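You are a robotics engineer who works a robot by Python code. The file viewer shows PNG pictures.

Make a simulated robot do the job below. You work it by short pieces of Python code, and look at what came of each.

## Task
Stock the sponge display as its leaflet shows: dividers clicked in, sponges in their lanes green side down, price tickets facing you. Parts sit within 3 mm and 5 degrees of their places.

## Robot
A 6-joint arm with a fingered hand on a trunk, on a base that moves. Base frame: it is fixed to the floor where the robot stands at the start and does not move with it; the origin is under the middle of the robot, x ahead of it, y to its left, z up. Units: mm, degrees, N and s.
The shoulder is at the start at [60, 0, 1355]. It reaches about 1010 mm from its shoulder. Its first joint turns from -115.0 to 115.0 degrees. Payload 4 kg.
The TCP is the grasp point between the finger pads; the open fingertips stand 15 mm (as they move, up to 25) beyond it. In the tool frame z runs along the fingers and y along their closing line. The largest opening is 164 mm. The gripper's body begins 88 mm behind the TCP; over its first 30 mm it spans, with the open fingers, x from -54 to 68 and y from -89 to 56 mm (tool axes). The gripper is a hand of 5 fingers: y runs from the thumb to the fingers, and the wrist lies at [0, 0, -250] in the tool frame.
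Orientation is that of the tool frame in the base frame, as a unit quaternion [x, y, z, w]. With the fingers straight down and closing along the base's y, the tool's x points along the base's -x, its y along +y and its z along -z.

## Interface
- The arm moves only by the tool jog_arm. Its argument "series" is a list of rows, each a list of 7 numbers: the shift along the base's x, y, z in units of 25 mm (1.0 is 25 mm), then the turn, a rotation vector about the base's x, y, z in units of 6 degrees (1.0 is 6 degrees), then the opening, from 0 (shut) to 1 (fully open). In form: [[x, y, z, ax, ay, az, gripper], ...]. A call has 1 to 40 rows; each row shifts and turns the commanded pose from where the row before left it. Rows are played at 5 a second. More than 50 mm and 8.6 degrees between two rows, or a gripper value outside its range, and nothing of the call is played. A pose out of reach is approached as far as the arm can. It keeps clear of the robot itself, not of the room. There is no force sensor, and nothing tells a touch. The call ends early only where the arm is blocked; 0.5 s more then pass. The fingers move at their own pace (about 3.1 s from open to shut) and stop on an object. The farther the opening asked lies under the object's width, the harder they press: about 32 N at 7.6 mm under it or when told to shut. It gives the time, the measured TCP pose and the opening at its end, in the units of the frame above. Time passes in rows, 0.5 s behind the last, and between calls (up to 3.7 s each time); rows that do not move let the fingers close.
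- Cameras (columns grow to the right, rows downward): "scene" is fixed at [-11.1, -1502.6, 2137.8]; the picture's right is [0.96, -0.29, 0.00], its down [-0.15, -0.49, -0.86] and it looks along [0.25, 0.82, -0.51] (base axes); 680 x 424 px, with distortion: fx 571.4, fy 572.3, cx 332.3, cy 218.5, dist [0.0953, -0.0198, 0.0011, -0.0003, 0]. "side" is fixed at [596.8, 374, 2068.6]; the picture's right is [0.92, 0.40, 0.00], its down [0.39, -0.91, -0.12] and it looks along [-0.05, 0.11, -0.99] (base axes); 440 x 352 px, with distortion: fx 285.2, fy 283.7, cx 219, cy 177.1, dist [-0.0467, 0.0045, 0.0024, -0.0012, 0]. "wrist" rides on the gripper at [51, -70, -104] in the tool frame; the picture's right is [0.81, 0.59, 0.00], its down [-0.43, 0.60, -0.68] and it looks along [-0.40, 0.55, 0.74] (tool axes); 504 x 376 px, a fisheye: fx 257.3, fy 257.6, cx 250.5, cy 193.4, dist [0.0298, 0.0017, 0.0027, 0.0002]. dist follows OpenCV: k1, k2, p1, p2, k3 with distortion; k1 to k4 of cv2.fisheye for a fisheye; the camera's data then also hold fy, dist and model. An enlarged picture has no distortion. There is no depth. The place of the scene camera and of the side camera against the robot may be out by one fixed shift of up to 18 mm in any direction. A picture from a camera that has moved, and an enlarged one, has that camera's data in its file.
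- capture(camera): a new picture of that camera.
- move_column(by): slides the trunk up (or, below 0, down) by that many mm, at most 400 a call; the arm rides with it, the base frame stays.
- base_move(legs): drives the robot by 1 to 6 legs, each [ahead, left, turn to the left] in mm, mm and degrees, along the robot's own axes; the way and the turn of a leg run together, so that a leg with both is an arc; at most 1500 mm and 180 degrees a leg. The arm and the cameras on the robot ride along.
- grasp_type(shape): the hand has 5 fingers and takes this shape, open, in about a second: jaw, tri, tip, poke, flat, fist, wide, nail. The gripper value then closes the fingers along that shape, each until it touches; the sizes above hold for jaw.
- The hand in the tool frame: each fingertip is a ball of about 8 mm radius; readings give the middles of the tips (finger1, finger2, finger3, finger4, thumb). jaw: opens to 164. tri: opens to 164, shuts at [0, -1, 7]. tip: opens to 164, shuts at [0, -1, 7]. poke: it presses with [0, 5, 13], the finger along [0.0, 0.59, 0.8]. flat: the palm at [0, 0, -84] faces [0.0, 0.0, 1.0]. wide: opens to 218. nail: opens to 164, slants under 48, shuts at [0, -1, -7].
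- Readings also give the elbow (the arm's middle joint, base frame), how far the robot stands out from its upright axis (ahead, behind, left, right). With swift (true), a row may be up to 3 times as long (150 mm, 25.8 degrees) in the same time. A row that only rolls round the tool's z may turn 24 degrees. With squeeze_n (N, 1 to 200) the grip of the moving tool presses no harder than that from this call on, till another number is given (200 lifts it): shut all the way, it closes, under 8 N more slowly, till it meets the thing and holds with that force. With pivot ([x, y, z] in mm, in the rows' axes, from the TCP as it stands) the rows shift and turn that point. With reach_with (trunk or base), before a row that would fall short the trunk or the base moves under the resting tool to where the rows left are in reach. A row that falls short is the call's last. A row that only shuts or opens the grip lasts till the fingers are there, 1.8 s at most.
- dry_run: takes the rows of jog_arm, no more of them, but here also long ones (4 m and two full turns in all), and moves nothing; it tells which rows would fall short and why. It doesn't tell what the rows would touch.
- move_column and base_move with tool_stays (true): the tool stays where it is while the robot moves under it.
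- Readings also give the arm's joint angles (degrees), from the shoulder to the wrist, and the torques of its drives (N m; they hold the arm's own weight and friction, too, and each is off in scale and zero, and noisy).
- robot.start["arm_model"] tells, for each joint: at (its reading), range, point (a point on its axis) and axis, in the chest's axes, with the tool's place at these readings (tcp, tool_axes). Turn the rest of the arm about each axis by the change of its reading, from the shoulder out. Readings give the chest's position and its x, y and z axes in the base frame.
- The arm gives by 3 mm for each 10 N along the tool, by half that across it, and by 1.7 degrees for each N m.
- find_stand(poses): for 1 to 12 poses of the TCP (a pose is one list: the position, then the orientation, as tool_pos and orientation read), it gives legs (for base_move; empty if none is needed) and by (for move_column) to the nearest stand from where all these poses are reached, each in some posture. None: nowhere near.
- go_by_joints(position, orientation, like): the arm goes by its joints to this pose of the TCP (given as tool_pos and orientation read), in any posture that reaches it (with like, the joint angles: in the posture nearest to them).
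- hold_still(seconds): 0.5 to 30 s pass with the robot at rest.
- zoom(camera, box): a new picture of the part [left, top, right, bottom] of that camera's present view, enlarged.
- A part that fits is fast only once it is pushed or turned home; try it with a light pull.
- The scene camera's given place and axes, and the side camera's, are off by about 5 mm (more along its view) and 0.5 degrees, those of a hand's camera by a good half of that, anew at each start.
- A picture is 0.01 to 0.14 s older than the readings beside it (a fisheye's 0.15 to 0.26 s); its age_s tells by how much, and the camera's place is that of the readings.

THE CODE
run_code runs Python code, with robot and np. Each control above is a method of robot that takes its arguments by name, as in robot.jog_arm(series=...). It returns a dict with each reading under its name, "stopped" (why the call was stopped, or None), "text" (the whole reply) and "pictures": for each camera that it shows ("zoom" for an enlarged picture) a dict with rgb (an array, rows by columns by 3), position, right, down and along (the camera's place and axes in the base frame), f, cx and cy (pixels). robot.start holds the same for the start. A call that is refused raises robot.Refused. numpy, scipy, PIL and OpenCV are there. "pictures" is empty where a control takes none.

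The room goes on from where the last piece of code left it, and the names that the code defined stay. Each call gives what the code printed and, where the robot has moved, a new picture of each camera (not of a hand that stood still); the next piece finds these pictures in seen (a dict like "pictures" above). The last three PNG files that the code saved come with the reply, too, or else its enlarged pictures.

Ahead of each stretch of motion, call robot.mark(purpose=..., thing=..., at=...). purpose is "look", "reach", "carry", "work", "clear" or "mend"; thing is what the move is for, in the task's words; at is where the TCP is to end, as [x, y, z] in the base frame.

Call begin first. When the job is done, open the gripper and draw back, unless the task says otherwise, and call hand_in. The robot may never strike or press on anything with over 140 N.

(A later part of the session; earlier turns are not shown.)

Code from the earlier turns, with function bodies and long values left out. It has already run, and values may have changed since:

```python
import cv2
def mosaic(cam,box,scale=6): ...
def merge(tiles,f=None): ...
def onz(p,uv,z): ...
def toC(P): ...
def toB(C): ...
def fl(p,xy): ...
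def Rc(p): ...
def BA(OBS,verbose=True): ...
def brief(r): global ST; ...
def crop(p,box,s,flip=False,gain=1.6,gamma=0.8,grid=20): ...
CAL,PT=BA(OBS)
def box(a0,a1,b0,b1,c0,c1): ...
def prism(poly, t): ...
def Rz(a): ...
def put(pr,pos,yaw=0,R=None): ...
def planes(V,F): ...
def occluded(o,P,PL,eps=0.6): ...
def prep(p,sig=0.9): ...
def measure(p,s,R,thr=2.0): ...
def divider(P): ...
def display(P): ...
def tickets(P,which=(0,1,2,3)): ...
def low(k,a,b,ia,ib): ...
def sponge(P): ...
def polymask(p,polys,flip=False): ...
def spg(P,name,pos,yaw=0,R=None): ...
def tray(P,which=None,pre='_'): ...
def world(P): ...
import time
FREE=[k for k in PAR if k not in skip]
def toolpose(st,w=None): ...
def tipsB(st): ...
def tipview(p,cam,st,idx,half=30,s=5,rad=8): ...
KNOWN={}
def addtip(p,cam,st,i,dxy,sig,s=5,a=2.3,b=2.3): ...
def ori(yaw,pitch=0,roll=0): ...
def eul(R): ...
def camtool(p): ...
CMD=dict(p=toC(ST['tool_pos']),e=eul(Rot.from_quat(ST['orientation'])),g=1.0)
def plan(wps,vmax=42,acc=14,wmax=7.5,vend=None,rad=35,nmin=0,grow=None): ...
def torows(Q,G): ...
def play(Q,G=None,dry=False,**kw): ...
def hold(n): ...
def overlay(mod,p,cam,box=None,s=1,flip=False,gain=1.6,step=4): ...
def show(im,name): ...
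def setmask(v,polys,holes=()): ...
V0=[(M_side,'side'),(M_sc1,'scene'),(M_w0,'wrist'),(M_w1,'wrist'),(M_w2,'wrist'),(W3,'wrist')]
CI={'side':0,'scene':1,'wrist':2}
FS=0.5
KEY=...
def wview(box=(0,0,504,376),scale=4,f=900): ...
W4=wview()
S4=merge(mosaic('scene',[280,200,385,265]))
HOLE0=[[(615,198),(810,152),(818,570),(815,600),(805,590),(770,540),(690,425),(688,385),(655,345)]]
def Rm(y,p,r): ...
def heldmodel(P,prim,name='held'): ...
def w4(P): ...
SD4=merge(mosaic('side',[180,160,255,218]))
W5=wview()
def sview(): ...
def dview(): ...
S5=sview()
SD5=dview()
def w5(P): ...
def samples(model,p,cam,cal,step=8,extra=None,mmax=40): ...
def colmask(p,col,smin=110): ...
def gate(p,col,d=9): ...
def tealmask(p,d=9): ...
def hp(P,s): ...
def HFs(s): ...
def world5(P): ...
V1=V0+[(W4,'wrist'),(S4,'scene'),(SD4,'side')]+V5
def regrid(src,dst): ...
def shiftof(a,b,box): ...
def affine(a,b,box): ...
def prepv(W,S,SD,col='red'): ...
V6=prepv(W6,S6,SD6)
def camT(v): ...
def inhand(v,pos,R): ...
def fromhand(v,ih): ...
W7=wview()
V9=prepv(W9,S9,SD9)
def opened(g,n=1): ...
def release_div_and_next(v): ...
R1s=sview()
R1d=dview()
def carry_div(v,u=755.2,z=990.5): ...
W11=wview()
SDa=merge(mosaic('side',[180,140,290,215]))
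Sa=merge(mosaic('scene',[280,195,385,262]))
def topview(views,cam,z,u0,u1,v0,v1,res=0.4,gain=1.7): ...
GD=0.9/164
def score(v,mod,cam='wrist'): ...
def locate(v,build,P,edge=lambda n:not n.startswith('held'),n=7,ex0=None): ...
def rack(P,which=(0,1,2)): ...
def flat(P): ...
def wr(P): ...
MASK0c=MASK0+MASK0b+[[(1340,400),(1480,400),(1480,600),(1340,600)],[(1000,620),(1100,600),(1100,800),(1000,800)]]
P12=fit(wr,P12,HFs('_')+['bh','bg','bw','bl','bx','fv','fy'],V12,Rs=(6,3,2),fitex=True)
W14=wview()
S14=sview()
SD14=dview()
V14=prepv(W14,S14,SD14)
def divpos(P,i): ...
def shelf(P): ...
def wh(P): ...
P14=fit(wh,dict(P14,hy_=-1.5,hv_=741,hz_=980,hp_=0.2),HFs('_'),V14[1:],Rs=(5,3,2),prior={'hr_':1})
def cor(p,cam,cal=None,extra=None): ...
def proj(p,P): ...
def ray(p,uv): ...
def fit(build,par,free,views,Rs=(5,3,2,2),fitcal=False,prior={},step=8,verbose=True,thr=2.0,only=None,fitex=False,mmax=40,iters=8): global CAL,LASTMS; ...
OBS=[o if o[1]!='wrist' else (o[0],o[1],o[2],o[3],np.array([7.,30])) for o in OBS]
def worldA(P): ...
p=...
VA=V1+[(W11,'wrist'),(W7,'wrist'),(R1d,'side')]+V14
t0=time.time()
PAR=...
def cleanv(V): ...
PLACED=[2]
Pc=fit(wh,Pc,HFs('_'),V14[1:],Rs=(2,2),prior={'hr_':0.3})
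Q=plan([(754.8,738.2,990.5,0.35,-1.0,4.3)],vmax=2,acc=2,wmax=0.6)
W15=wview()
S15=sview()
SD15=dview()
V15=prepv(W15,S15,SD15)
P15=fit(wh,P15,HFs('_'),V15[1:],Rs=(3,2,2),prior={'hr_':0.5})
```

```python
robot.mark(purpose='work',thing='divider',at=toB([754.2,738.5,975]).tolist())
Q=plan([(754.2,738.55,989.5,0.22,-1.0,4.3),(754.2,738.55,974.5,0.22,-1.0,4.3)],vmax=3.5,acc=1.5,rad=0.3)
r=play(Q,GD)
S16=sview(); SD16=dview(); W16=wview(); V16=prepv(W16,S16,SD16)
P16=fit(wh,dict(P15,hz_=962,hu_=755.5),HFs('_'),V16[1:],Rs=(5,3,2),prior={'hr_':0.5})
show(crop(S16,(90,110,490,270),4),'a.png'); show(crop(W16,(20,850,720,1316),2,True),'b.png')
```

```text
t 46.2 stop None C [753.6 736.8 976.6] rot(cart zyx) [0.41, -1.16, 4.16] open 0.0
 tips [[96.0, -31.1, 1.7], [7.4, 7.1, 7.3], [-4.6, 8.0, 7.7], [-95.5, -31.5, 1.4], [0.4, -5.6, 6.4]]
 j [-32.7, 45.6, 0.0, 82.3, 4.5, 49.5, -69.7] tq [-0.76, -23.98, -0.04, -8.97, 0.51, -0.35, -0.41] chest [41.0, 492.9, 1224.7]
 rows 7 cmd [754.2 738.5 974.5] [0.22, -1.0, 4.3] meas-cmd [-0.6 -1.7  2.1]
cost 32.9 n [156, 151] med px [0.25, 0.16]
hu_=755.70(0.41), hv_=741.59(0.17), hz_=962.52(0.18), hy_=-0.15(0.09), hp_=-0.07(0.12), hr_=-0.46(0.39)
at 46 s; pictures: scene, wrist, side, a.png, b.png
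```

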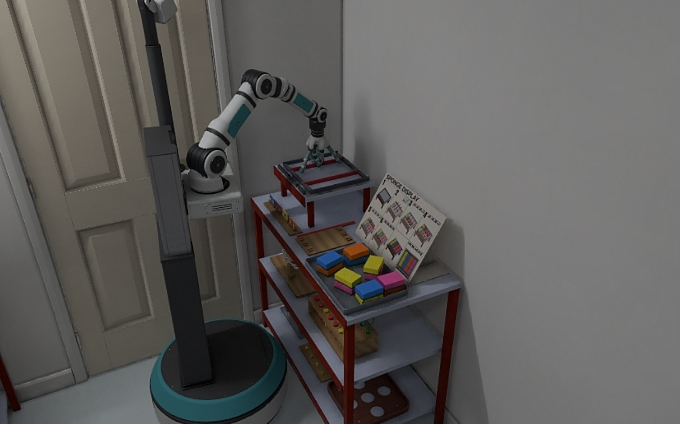

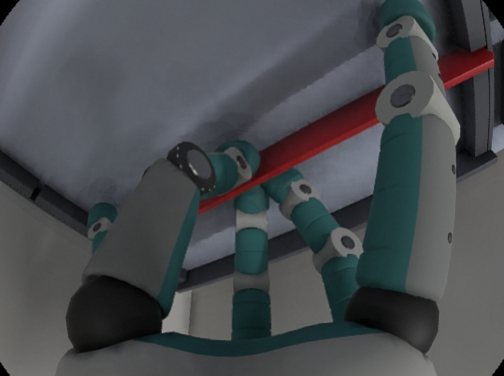

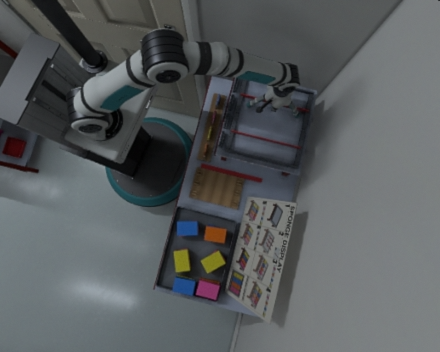

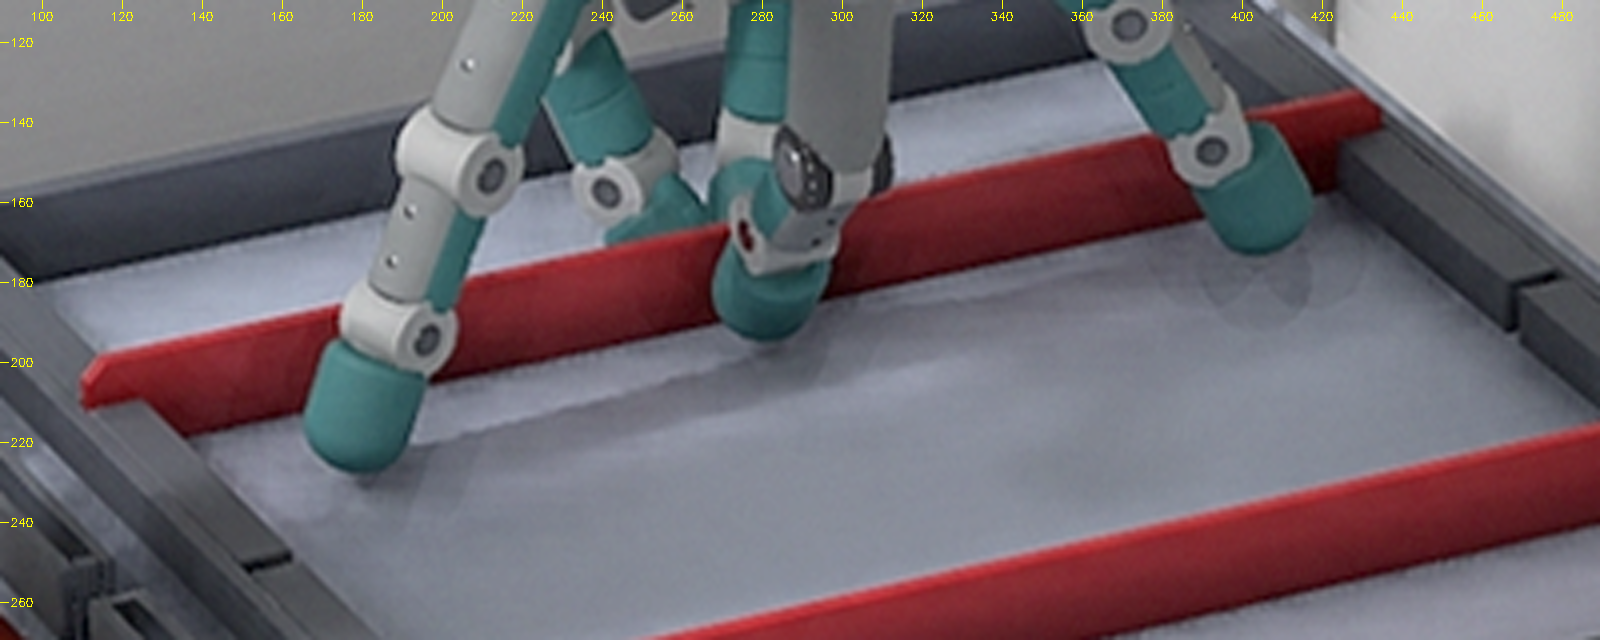

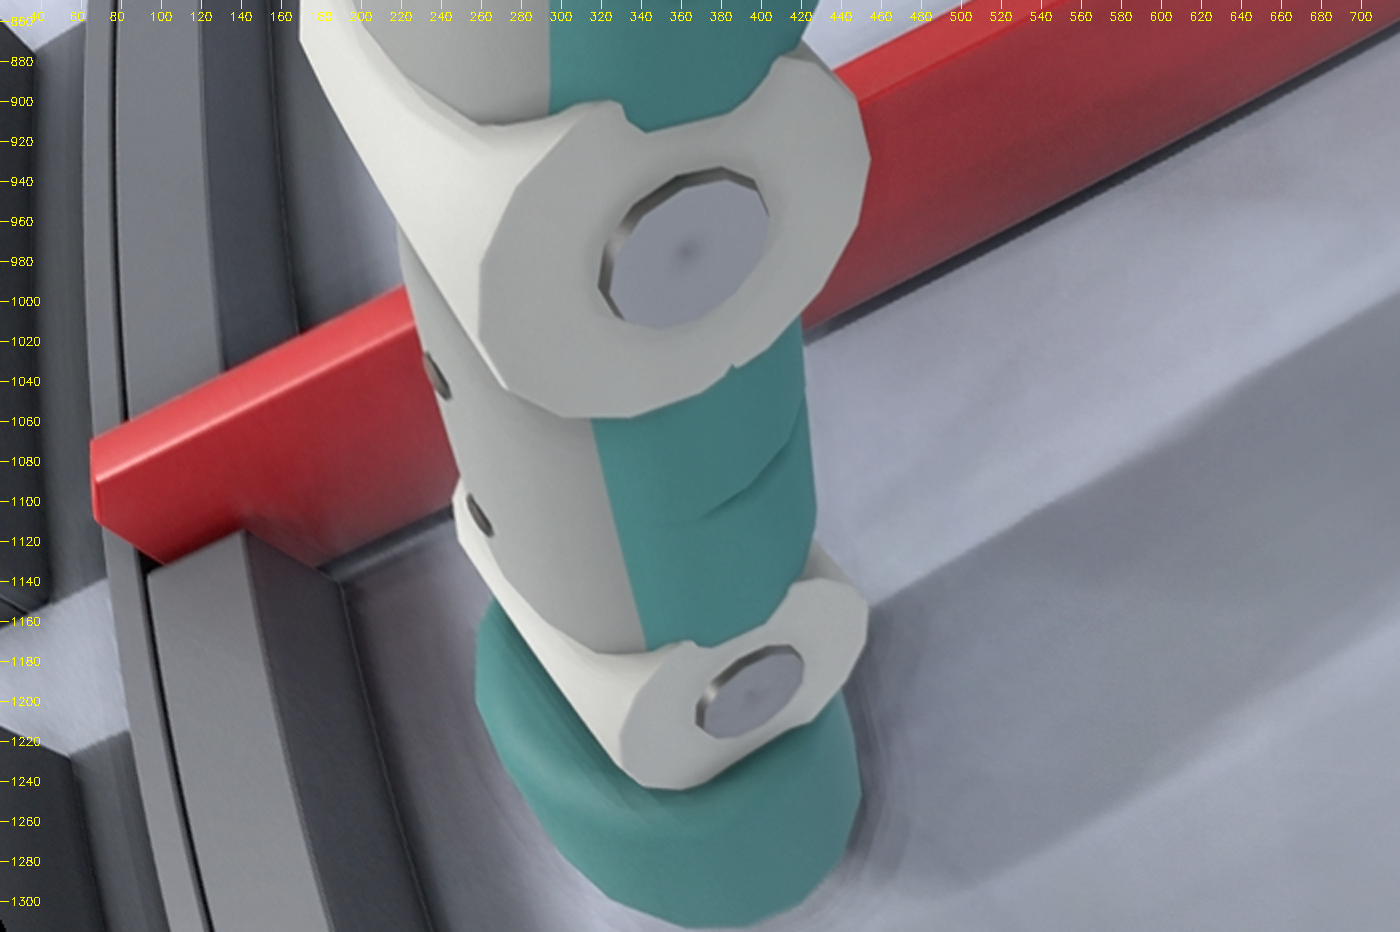

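```python
Q=np.array([[754.2,738.55,z,0.22,-1.0,4.3] for z in(973,971.5,971.5,974,977,979.3)])
r=play(Q,GD)
S17=sview(); SD17=dview(); W17=wview(); V17=prepv(W17,S17,SD17)
P17=fit(wh,P16,HFs('_'),V17[1:],Rs=(5,3,2),prior={'hr_':0.5})
show(crop(W17,(20,850,720,1316),2,True),'b.png')
```

```text
t 47.9 stop None C [753.  736.7 976.9] rot(cart zyx) [0.54, -0.93, 4.17] open 0.0
 tips [[96.0, -31.1, 1.7], [5.9, 7.4, 7.1], [-5.9, 8.0, 7.8], [-95.5, -31.5, 1.4], [-0.2, -7.0, 6.4]]
 j [-32.7, 45.3, 0.0, 82.5, 4.5, 49.6, -69.7] tq [-1.06, -30.17, 0.2, -11.42, 0.57, -0.38, -0.32] chest [41.1, 493.7, 1224.5]
 rows 6 cmd [754.2 738.5 979.3] [0.22, -1.0, 4.3] meas-cmd [-1.2 -1.9 -2.4]
cost 34.4 n [159, 151] med px [0.21, 0.2]
hu_=755.79(0.42), hv_=741.35(0.18), hz_=962.42(0.17), hy_=-0.18(0.09), hp_=-0.24(0.12), hr_=-0.28(0.39)
at 48 s; pictures: scene, wrist, side, b.png
```

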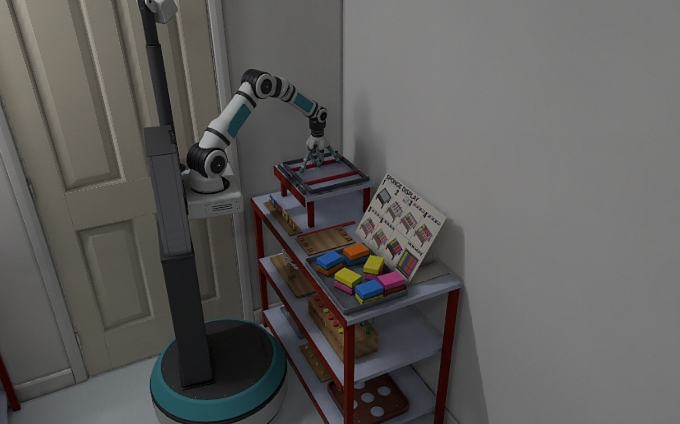

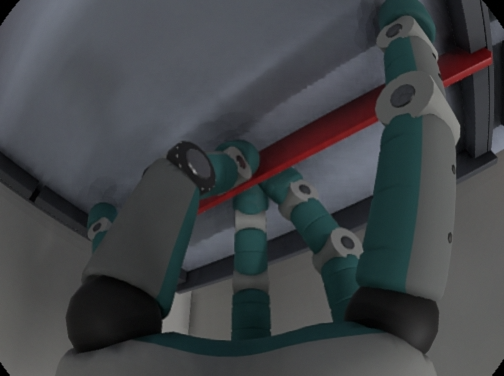

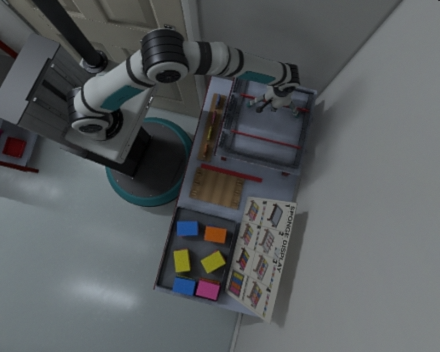

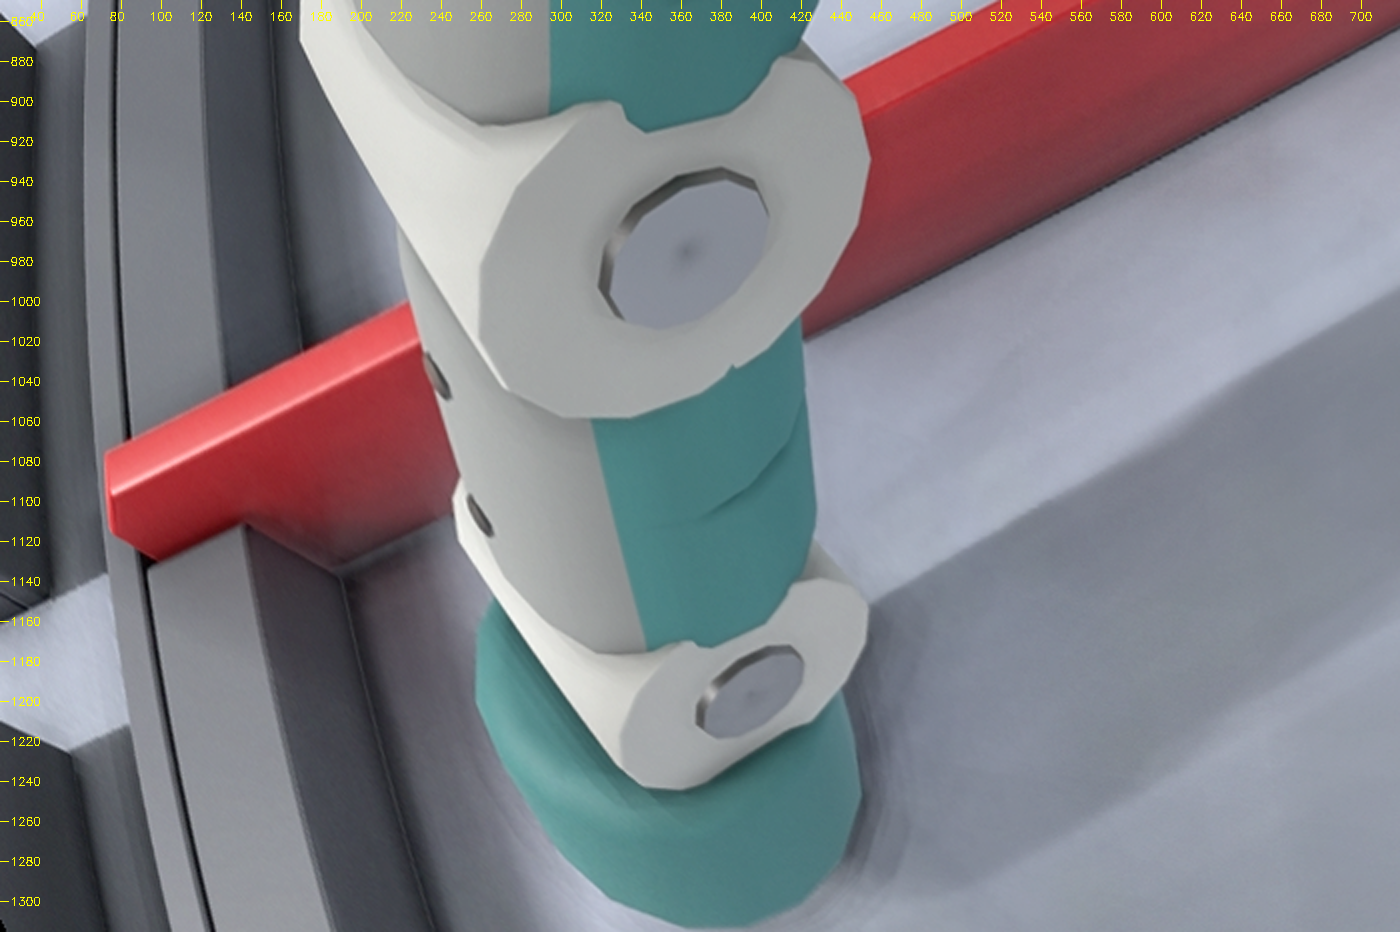

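```python
PLACED=[0,2]
robot.mark(purpose='clear',thing='divider',at=toB([720,400,1045]).tolist())
p=CMD['p']
Q=plan([(p[0],p[1]-1,1035,0,0,3),(700,470,1045,0,0,0)],vmax=42,acc=10,rad=[25])
r=play(np.vstack([hold(1),Q]),np.r_[12,16,np.linspace(20,90,len(Q)-1)]/164)
robot.mark(purpose='mend',thing='dropped divider',at=toB([738,446,805]).tolist())
r=robot.grasp_type(shape='nail'); brief(r); CMD['g']=1.0
def wf(P):
    m=rack(P,()); m['flat']=flat(P); m.update(tickets(P)); return m
Pf=fit(wf,dict(PAR,fu=658,fv=446.5,fy=-0.4),['fu','fv','fy','cz'],[(SDa,'side'),(Sa,'scene')],Rs=(4,2,2),only=('flat',))
W18=wview(); show(overlay({**wf(Pf),**shelf(PAR)},W18,'wrist',flip=True),'a.png')
```

```text
t 51.8 stop None C [ 698.9  469.  1045.3] rot(cart zyx) [-0.01, 0.1, 0.24] open 68.0
 tips [[112.0, -35.7, -10.7], [24.3, 34.7, 6.6], [-25.2, 33.9, 6.6], [-112.8, -38.0, -11.3], [-0.2, -43.9, 6.9]]
 j [-8.9, 25.5, 0.0, 104.7, 0.3, 49.9, -90.4] tq [0.19, -20.73, 0.26, -10.13, -0.04, 0.01, -0.28] chest [42.8, 492.3, 1225.1]
 rows 13 cmd [ 700.  470. 1045.] [0.0, 0.0, 0.0] meas-cmd [-1.1 -1.   0.3]
t 52.7 stop None C [ 698.9  469.2 1045.2] rot(cart zyx) [-0.01, 0.22, 0.13] open 156.2
 tips [[112.0, -35.7, -10.7], [51.6, 71.4, 6.8], [-52.1, 71.9, 7.0], [-112.8, -38.0, -11.3], [0.4, -89.2, 7.1]]
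 j [-8.9, 25.5, 0.0, 104.7, 0.3, 49.9, -90.3] tq [0.35, -21.25, 0.28, -9.67, 0.12, -0.08, -0.38] chest [42.8, 492.3, 1225.1]
cost 13.5 n [136, 67] med px [0.29, 0.25]
fu=656.66(0.31), fv=446.71(0.13), fy=-0.44(0.08), cz=801.91(0.22)
at 53 s; pictures: scene, wrist, side, a.png
```

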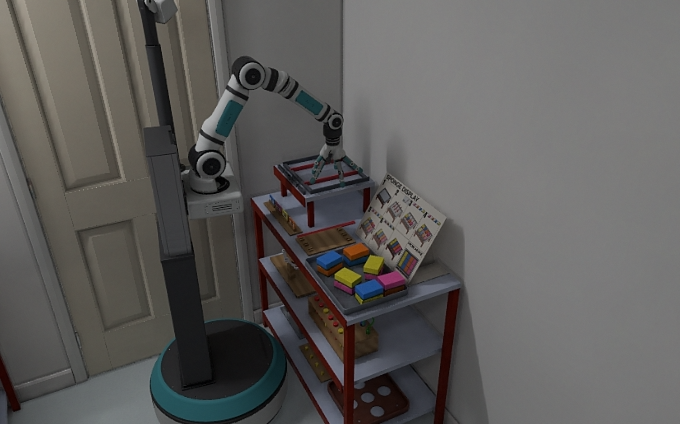

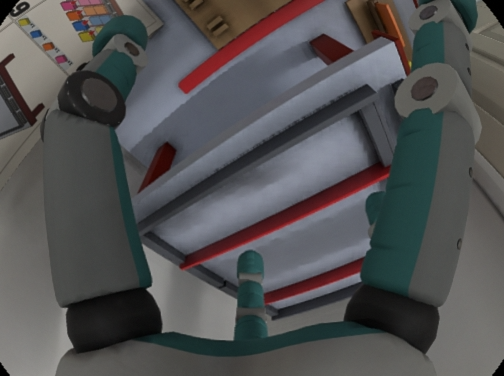

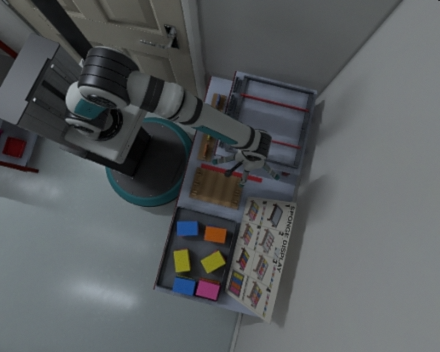

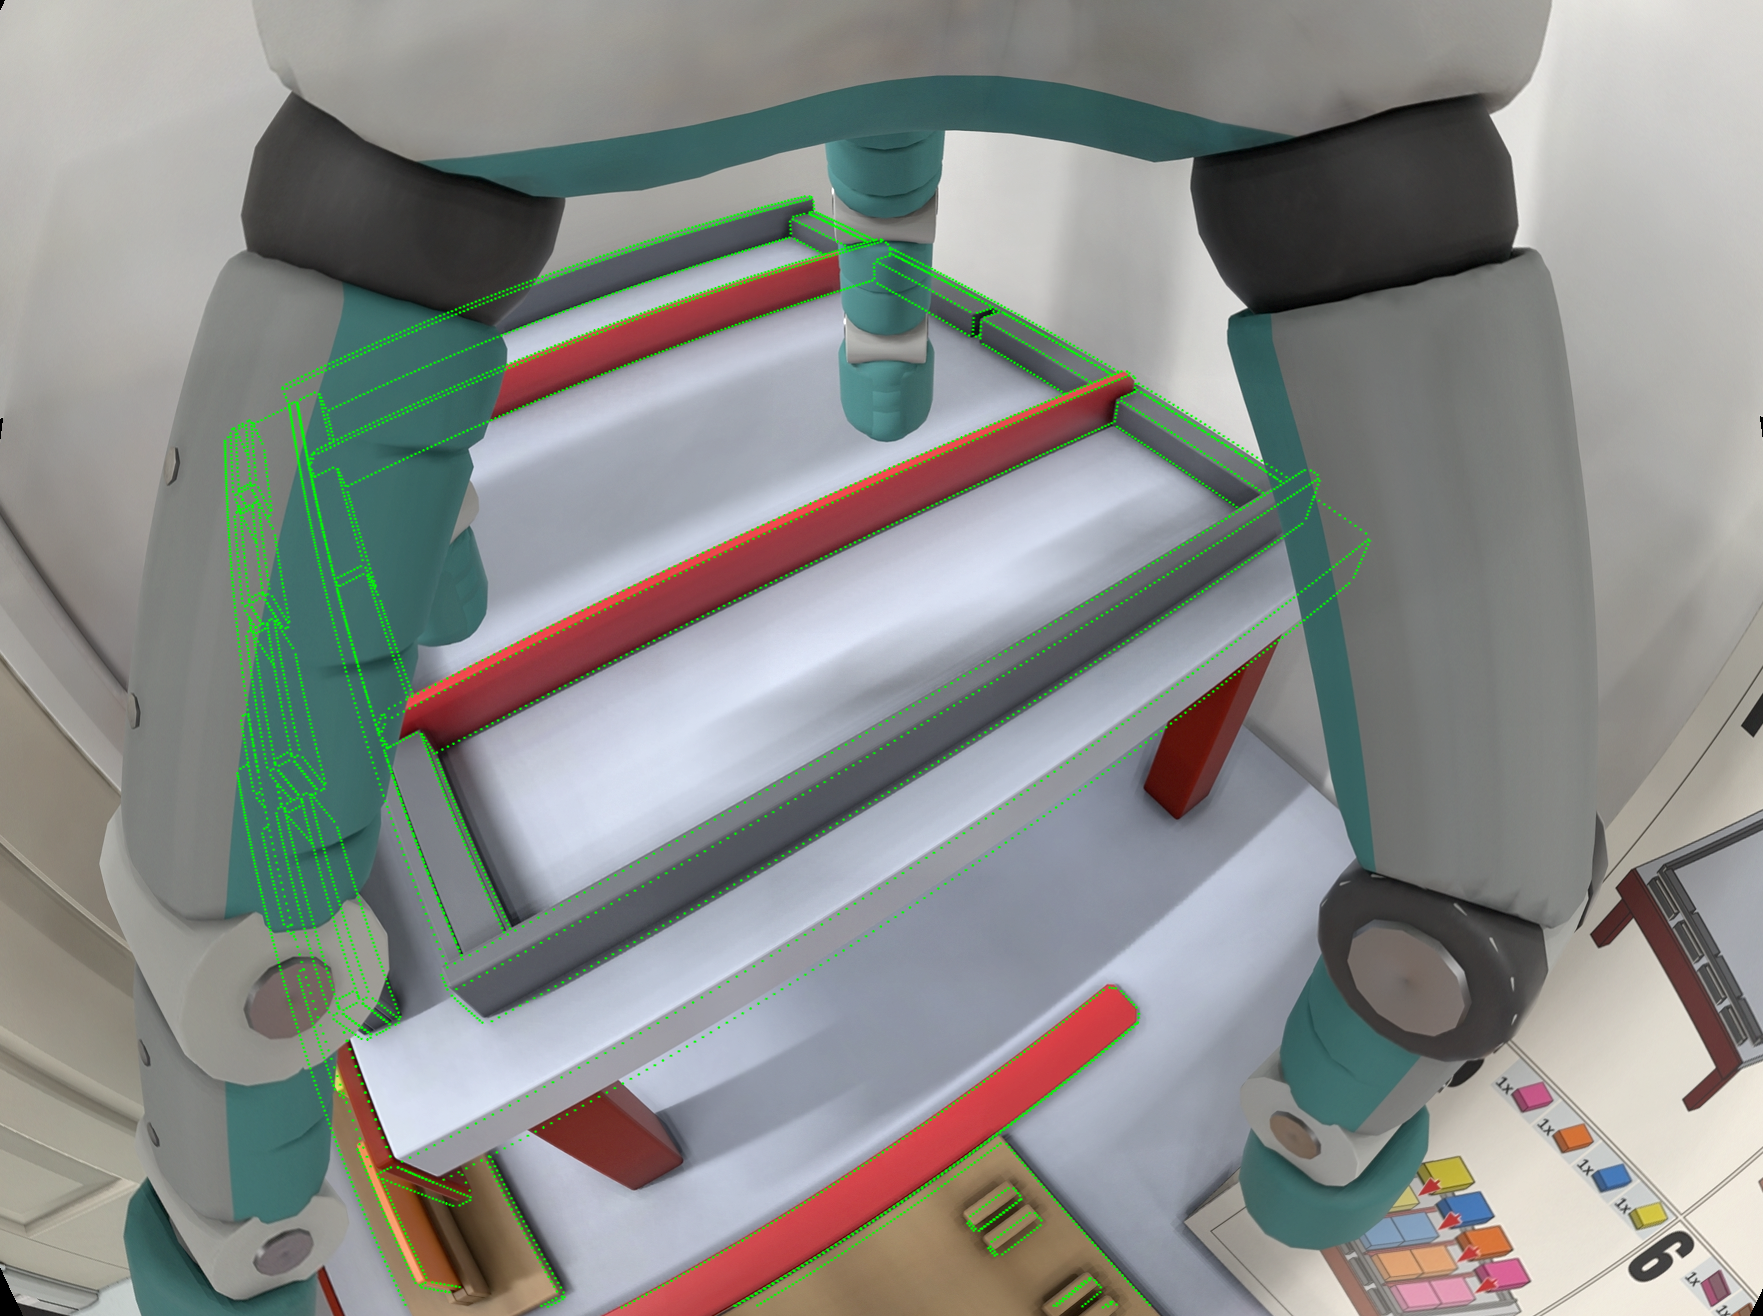

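```python
Q=plan([(730,421,1025,-0.4,0,3),(736,421,865,-0.4,0,6),(736,443,826,-0.4,0,10)],vmax=30,acc=6,vend=4,rad=[25,25],nmin=16)
print(np.round(Q[:,:3]).tolist())
r=play(Q,32/164)
W19=wview(); S19=merge(mosaic('scene',[300,190,400,255])); 
show(overlay({**wf(Pf),**shelf(PAR)},W19,'wrist',flip=True),'a.png'); show(crop(S19,(0,0)+S19['rgb'].shape[1::-1],2),'b.png')
```

```text
[[702.0, 467.0, 1044.0], [706.0, 460.0, 1041.0], [713.0, 449.0, 1036.0], [722.0, 434.0, 1029.0], [730.0, 422.0, 1011.0], [732.0, 421.0, 985.0], [733.0, 421.0, 958.0], [734.0, 421.0, 931.0], [734.0, 421.0, 906.0], [735.0, 421.0, 884.0], [736.0, 424.0, 866.0], [736.0, 429.0, 851.0], [736.0, 435.0, 841.0], [736.0, 439.0, 833.0], [736.0, 442.0, 828.0], [736.0, 443.0, 826.0]]
t 56.4 stop None C [736.  441.7 826. ] rot(cart zyx) [-0.2, 0.02, 9.9] open 32.3
 tips [[111.5, -35.9, -8.9], [13.6, 19.3, -7.5], [-14.5, 19.0, -8.1], [-111.8, -36.4, -9.7], [-0.2, -23.5, -8.2]]
 j [-1.8, 55.2, 0.0, 92.6, 17.7, 34.5, -111.8] tq [-0.18, -27.07, 0.04, -7.2, 0.27, -0.1, -0.36] chest [40.7, 491.6, 1225.7]
 rows 16 cmd [736. 443. 826.] [-0.4, 0.0, 10.0] meas-cmd [ 0.  -1.3  0. ]
at 56 s; pictures: scene, wrist, side, a.png, b.png
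```

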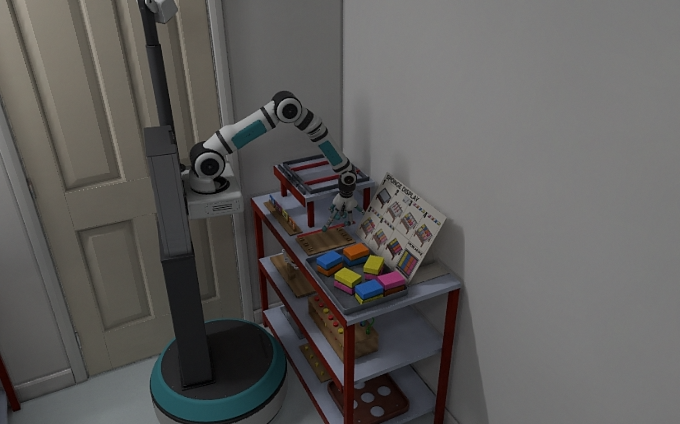

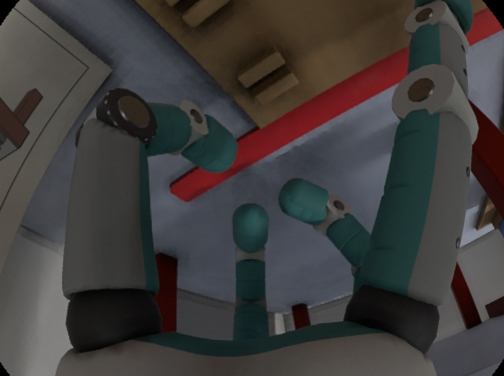

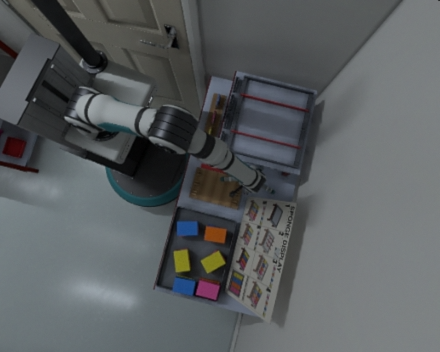

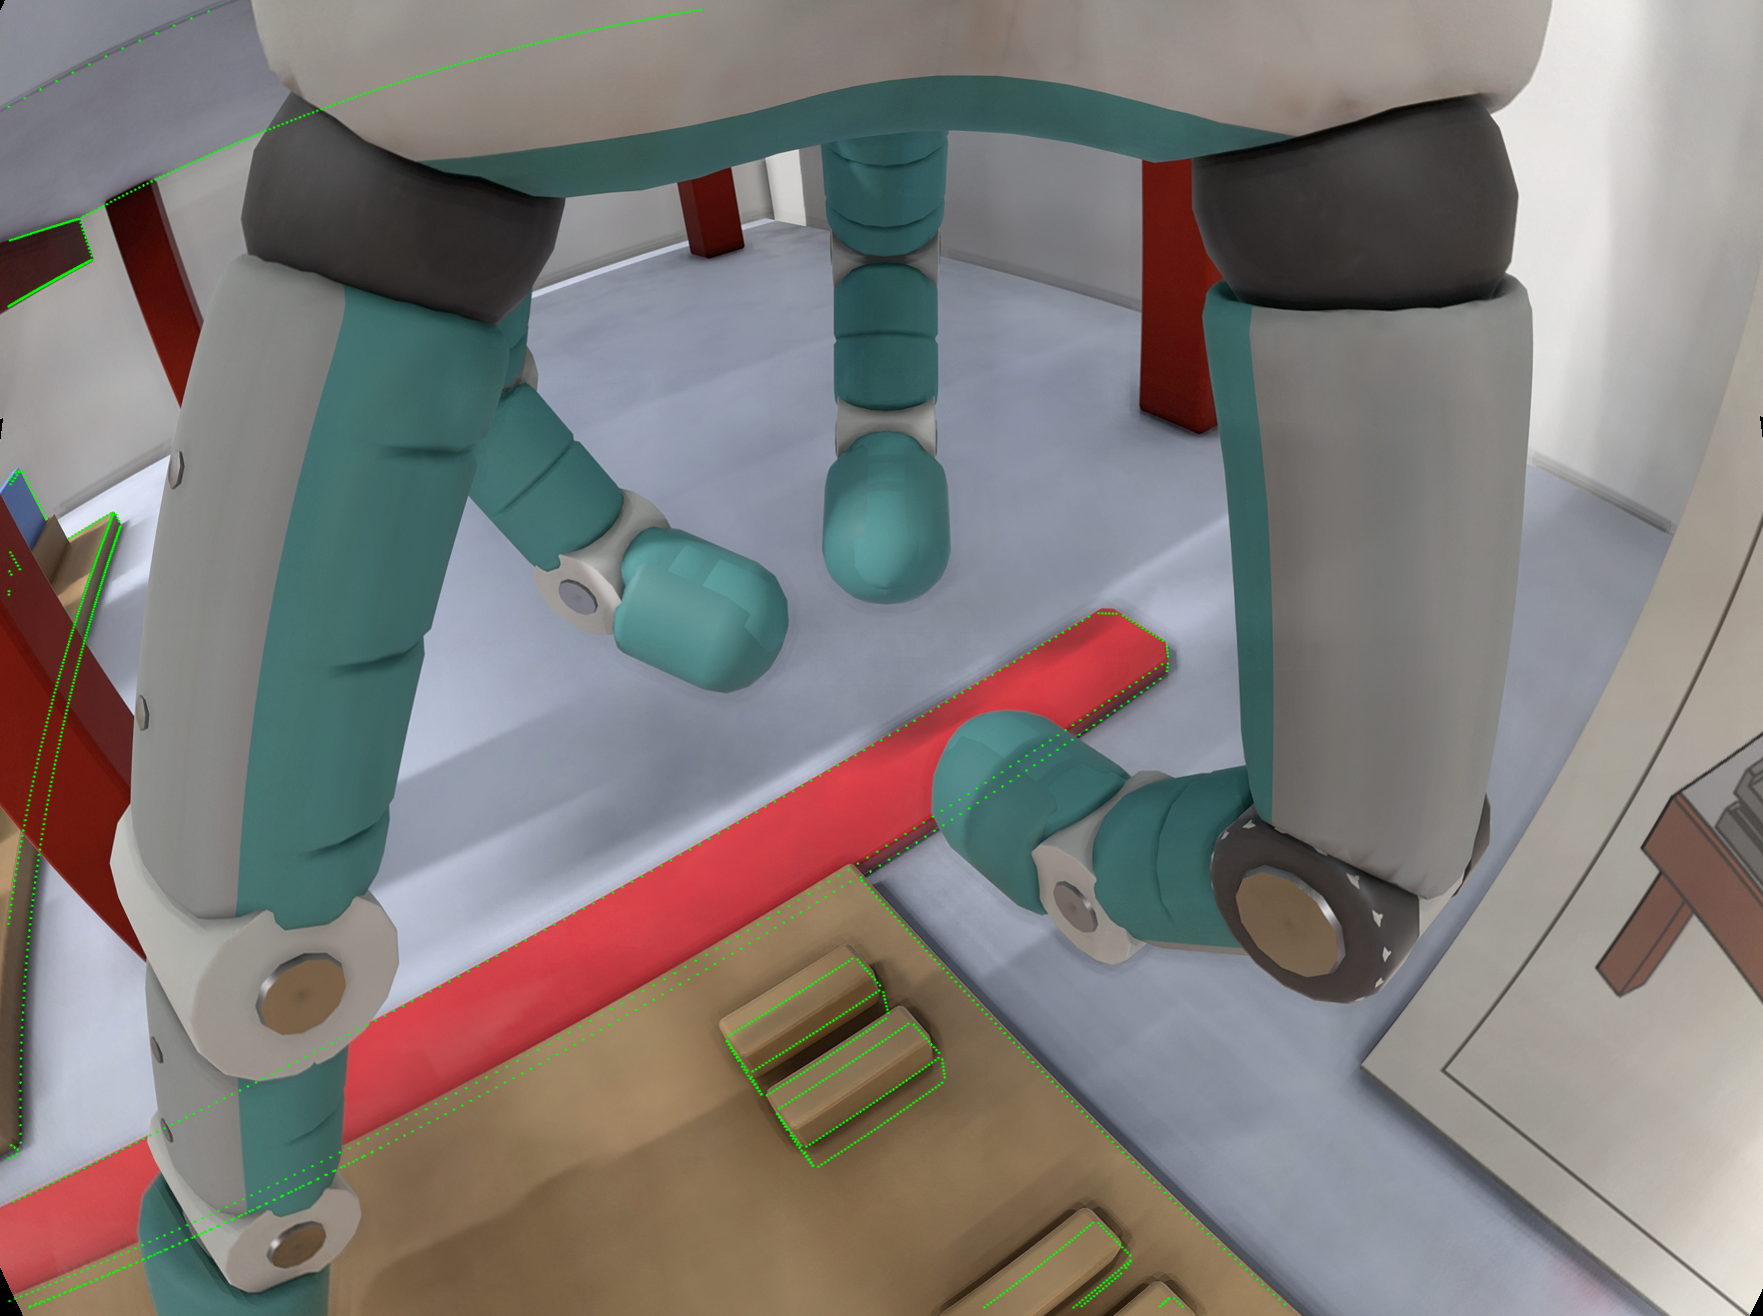

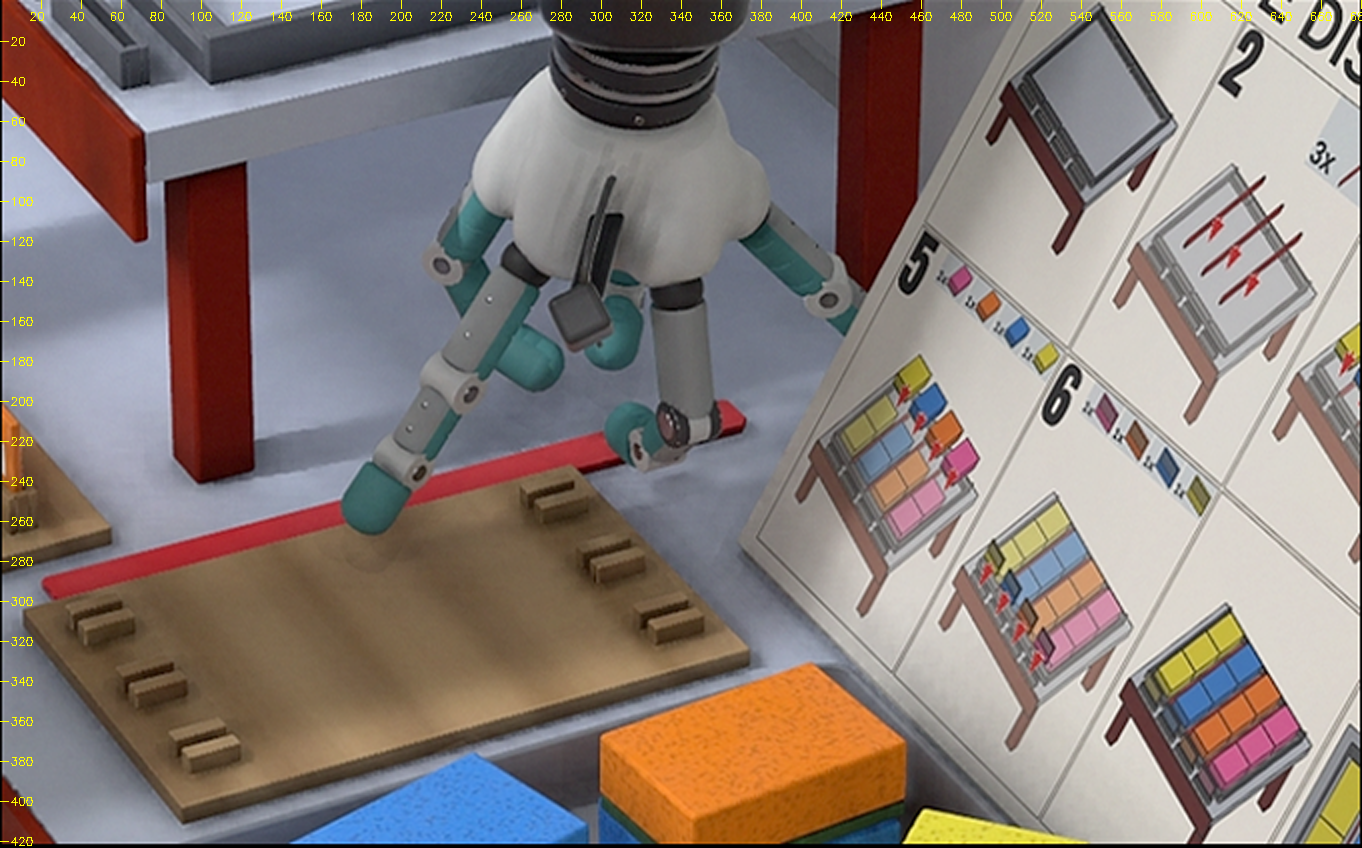

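```python
Q=plan([(737,444.5,813,-0.4,0,8),(737,449,806,-0.4,0,1.5)],vmax=5,acc=2.5,wmax=1.6,rad=4)
r=play(Q,32/164)
W20=wview(); S20=merge(mosaic('scene',[300,190,400,255])); 
show(overlay({**wf(Pf)},W20,'wrist',flip=True),'a.png'); show(crop(S20,(0,0)+S20['rgb'].shape[1::-1],2),'b.png')
```

```text
t 58.5 stop None C [735.9 447.  806.6] rot(cart zyx) [-0.58, -0.11, 1.49] open 32.2
 tips [[112.6, -36.9, -11.7], [13.6, 19.3, -7.5], [-14.5, 19.0, -8.1], [-109.2, -36.4, -7.8], [-0.2, -23.5, -8.2]]
 j [-6.2, 57.0, 0.0, 92.3, 3.0, 30.6, -95.0] tq [0.31, -26.92, 0.21, -7.21, 0.09, 0.0, -0.36] chest [40.7, 491.8, 1225.7]
 rows 8 cmd [737. 449. 806.] [-0.4, 0.0, 1.5] meas-cmd [-1.1 -2.   0.6]
at 58 s; pictures: scene, wrist, side, a.png, b.png
```

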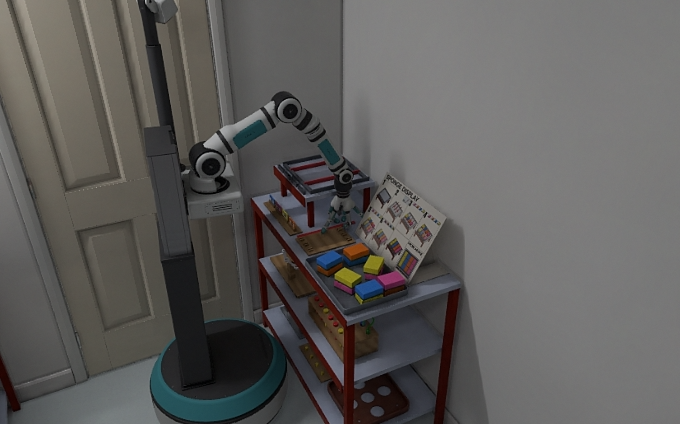

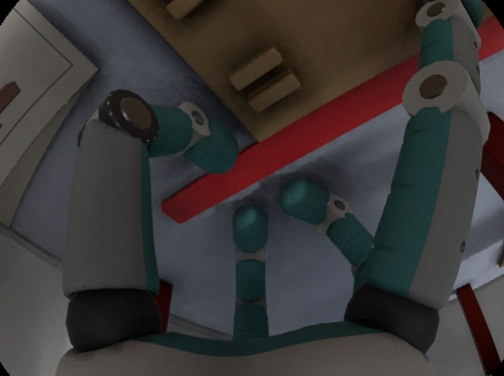

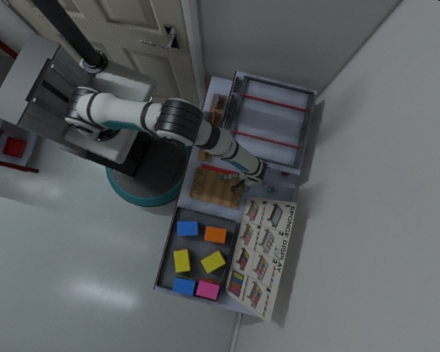

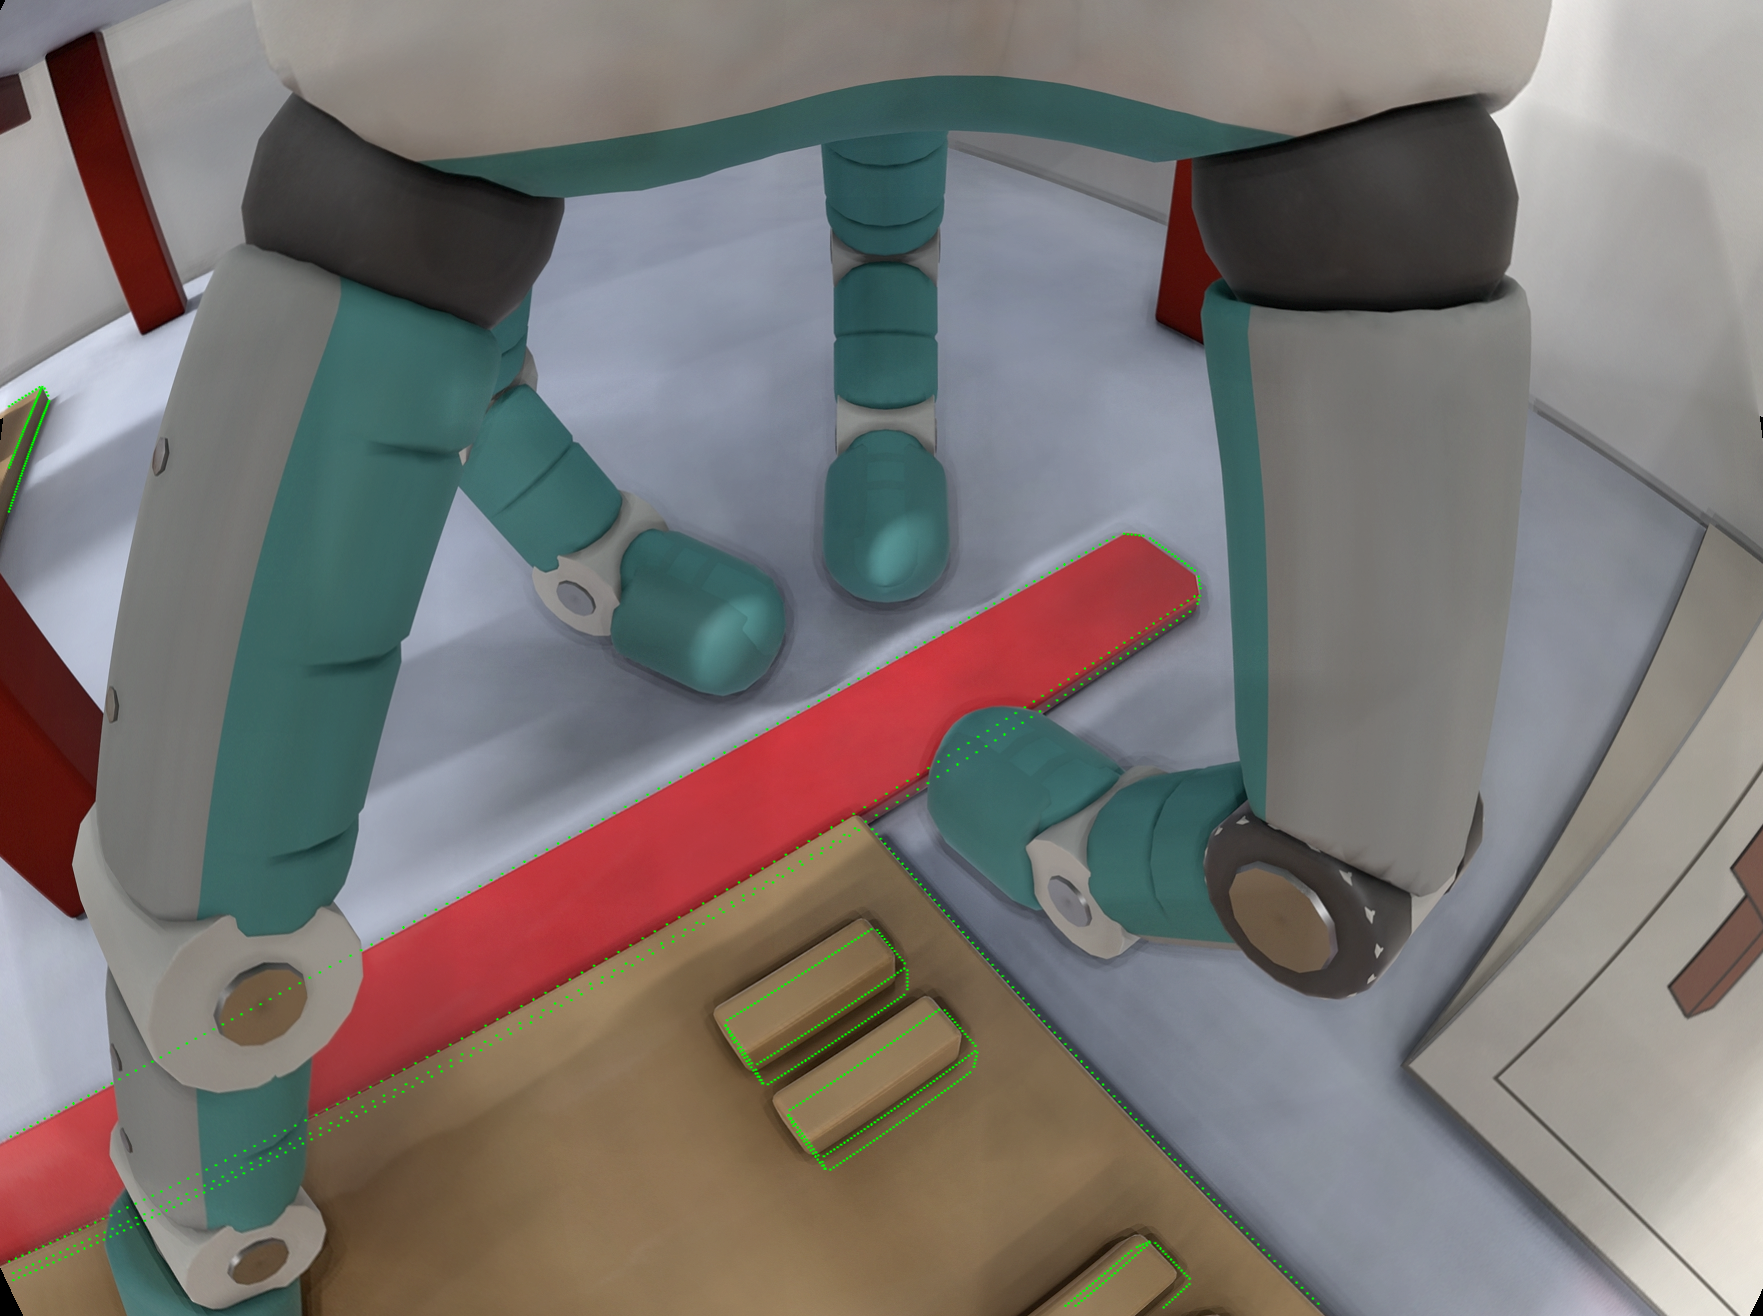

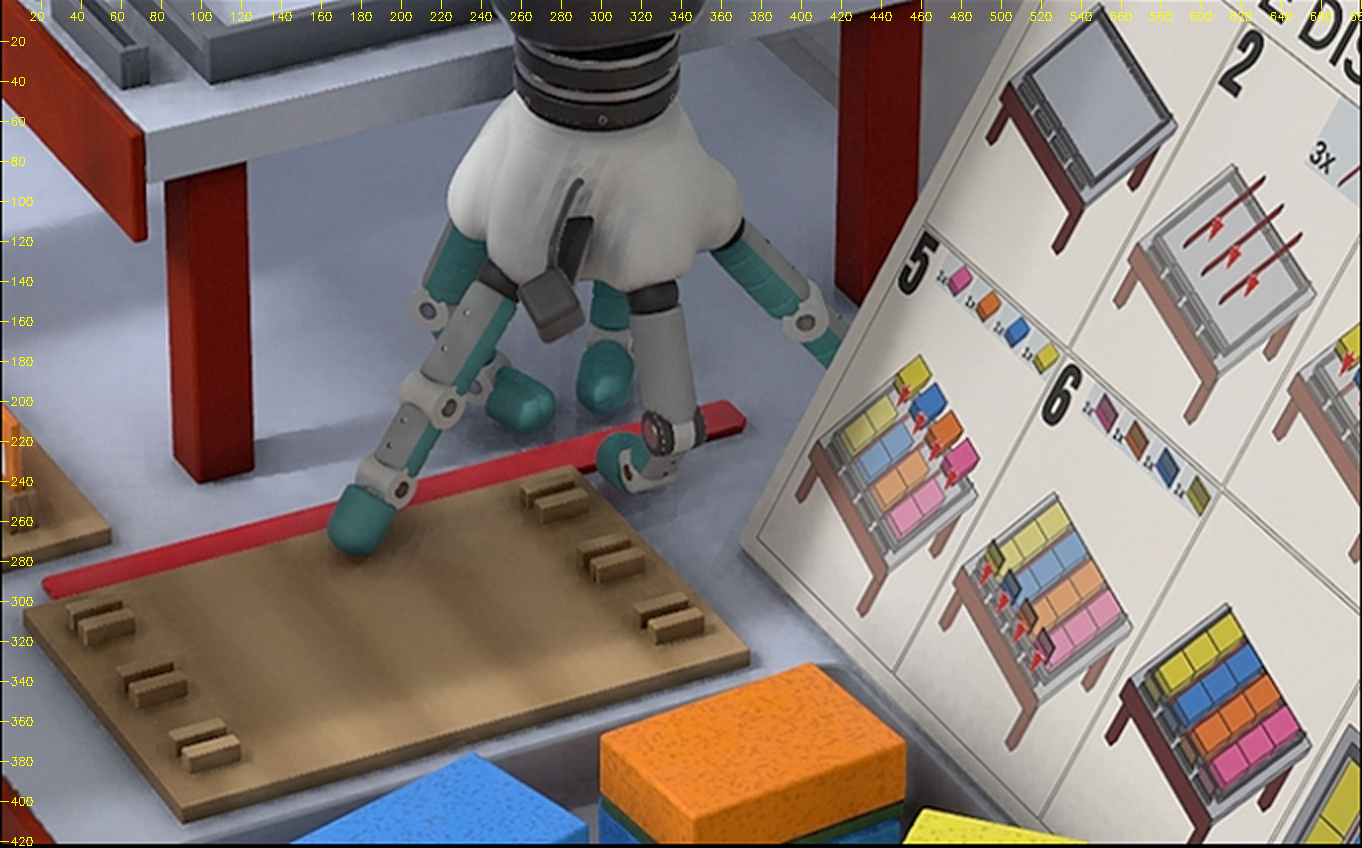

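```python
Q=plan([(737,449.6,799.8,-0.4,0,0.3)],vmax=3,acc=2)
r=play(Q,32/164)
r=play(hold(2),0,squeeze_n=6)
W21=wview(); S21=merge(mosaic('scene',[300,190,400,255])); 
show(overlay({**wf(Pf)},W21,'wrist',flip=True),'a.png'); show(crop(S21,(0,150,450,350),3),'b.png')
```

```text
t 59.8 stop None C [735.7 447.7 800.2] rot(cart zyx) [-0.35, 0.69, 0.05] open 32.2
 tips [[113.7, -37.1, -11.5], [13.6, 19.3, -7.5], [-14.5, 19.0, -8.1], [-111.1, -36.3, -8.3], [-0.2, -23.5, -8.2]]
 j [-6.8, 58.0, 0.0, 91.2, 0.5, 31.4, -92.2] tq [0.21, -25.04, 0.26, -6.47, -0.01, -0.05, -0.31] chest [40.6, 491.9, 1225.7]
 rows 4 cmd [737.  449.6 799.8] [-0.4, 0.0, 0.3] meas-cmd [-1.3 -1.9  0.4]
t 61.3 stop None C [734.8 447.9 801.1] rot(cart zyx) [-0.47, 0.22, 0.13] open 19.1
 tips [[112.5, -36.7, -12.6], [8.9, 14.2, -7.7], [-9.4, 13.9, -8.5], [-107.1, -35.0, -4.6], [0.5, -17.3, -8.4]]
 j [-6.8, 57.8, 0.0, 91.6, 0.3, 30.9, -92.0] tq [-0.74, -24.11, 0.14, -6.08, 0.15, -0.34, -0.28] chest [41.4, 491.6, 1225.0]
 rows 2 cmd [737.  449.6 799.8] [-0.4, 0.0, 0.3] meas-cmd [-2.2 -1.7  1.3]
at 61 s; pictures: scene, wrist, side, a.png, b.png
```

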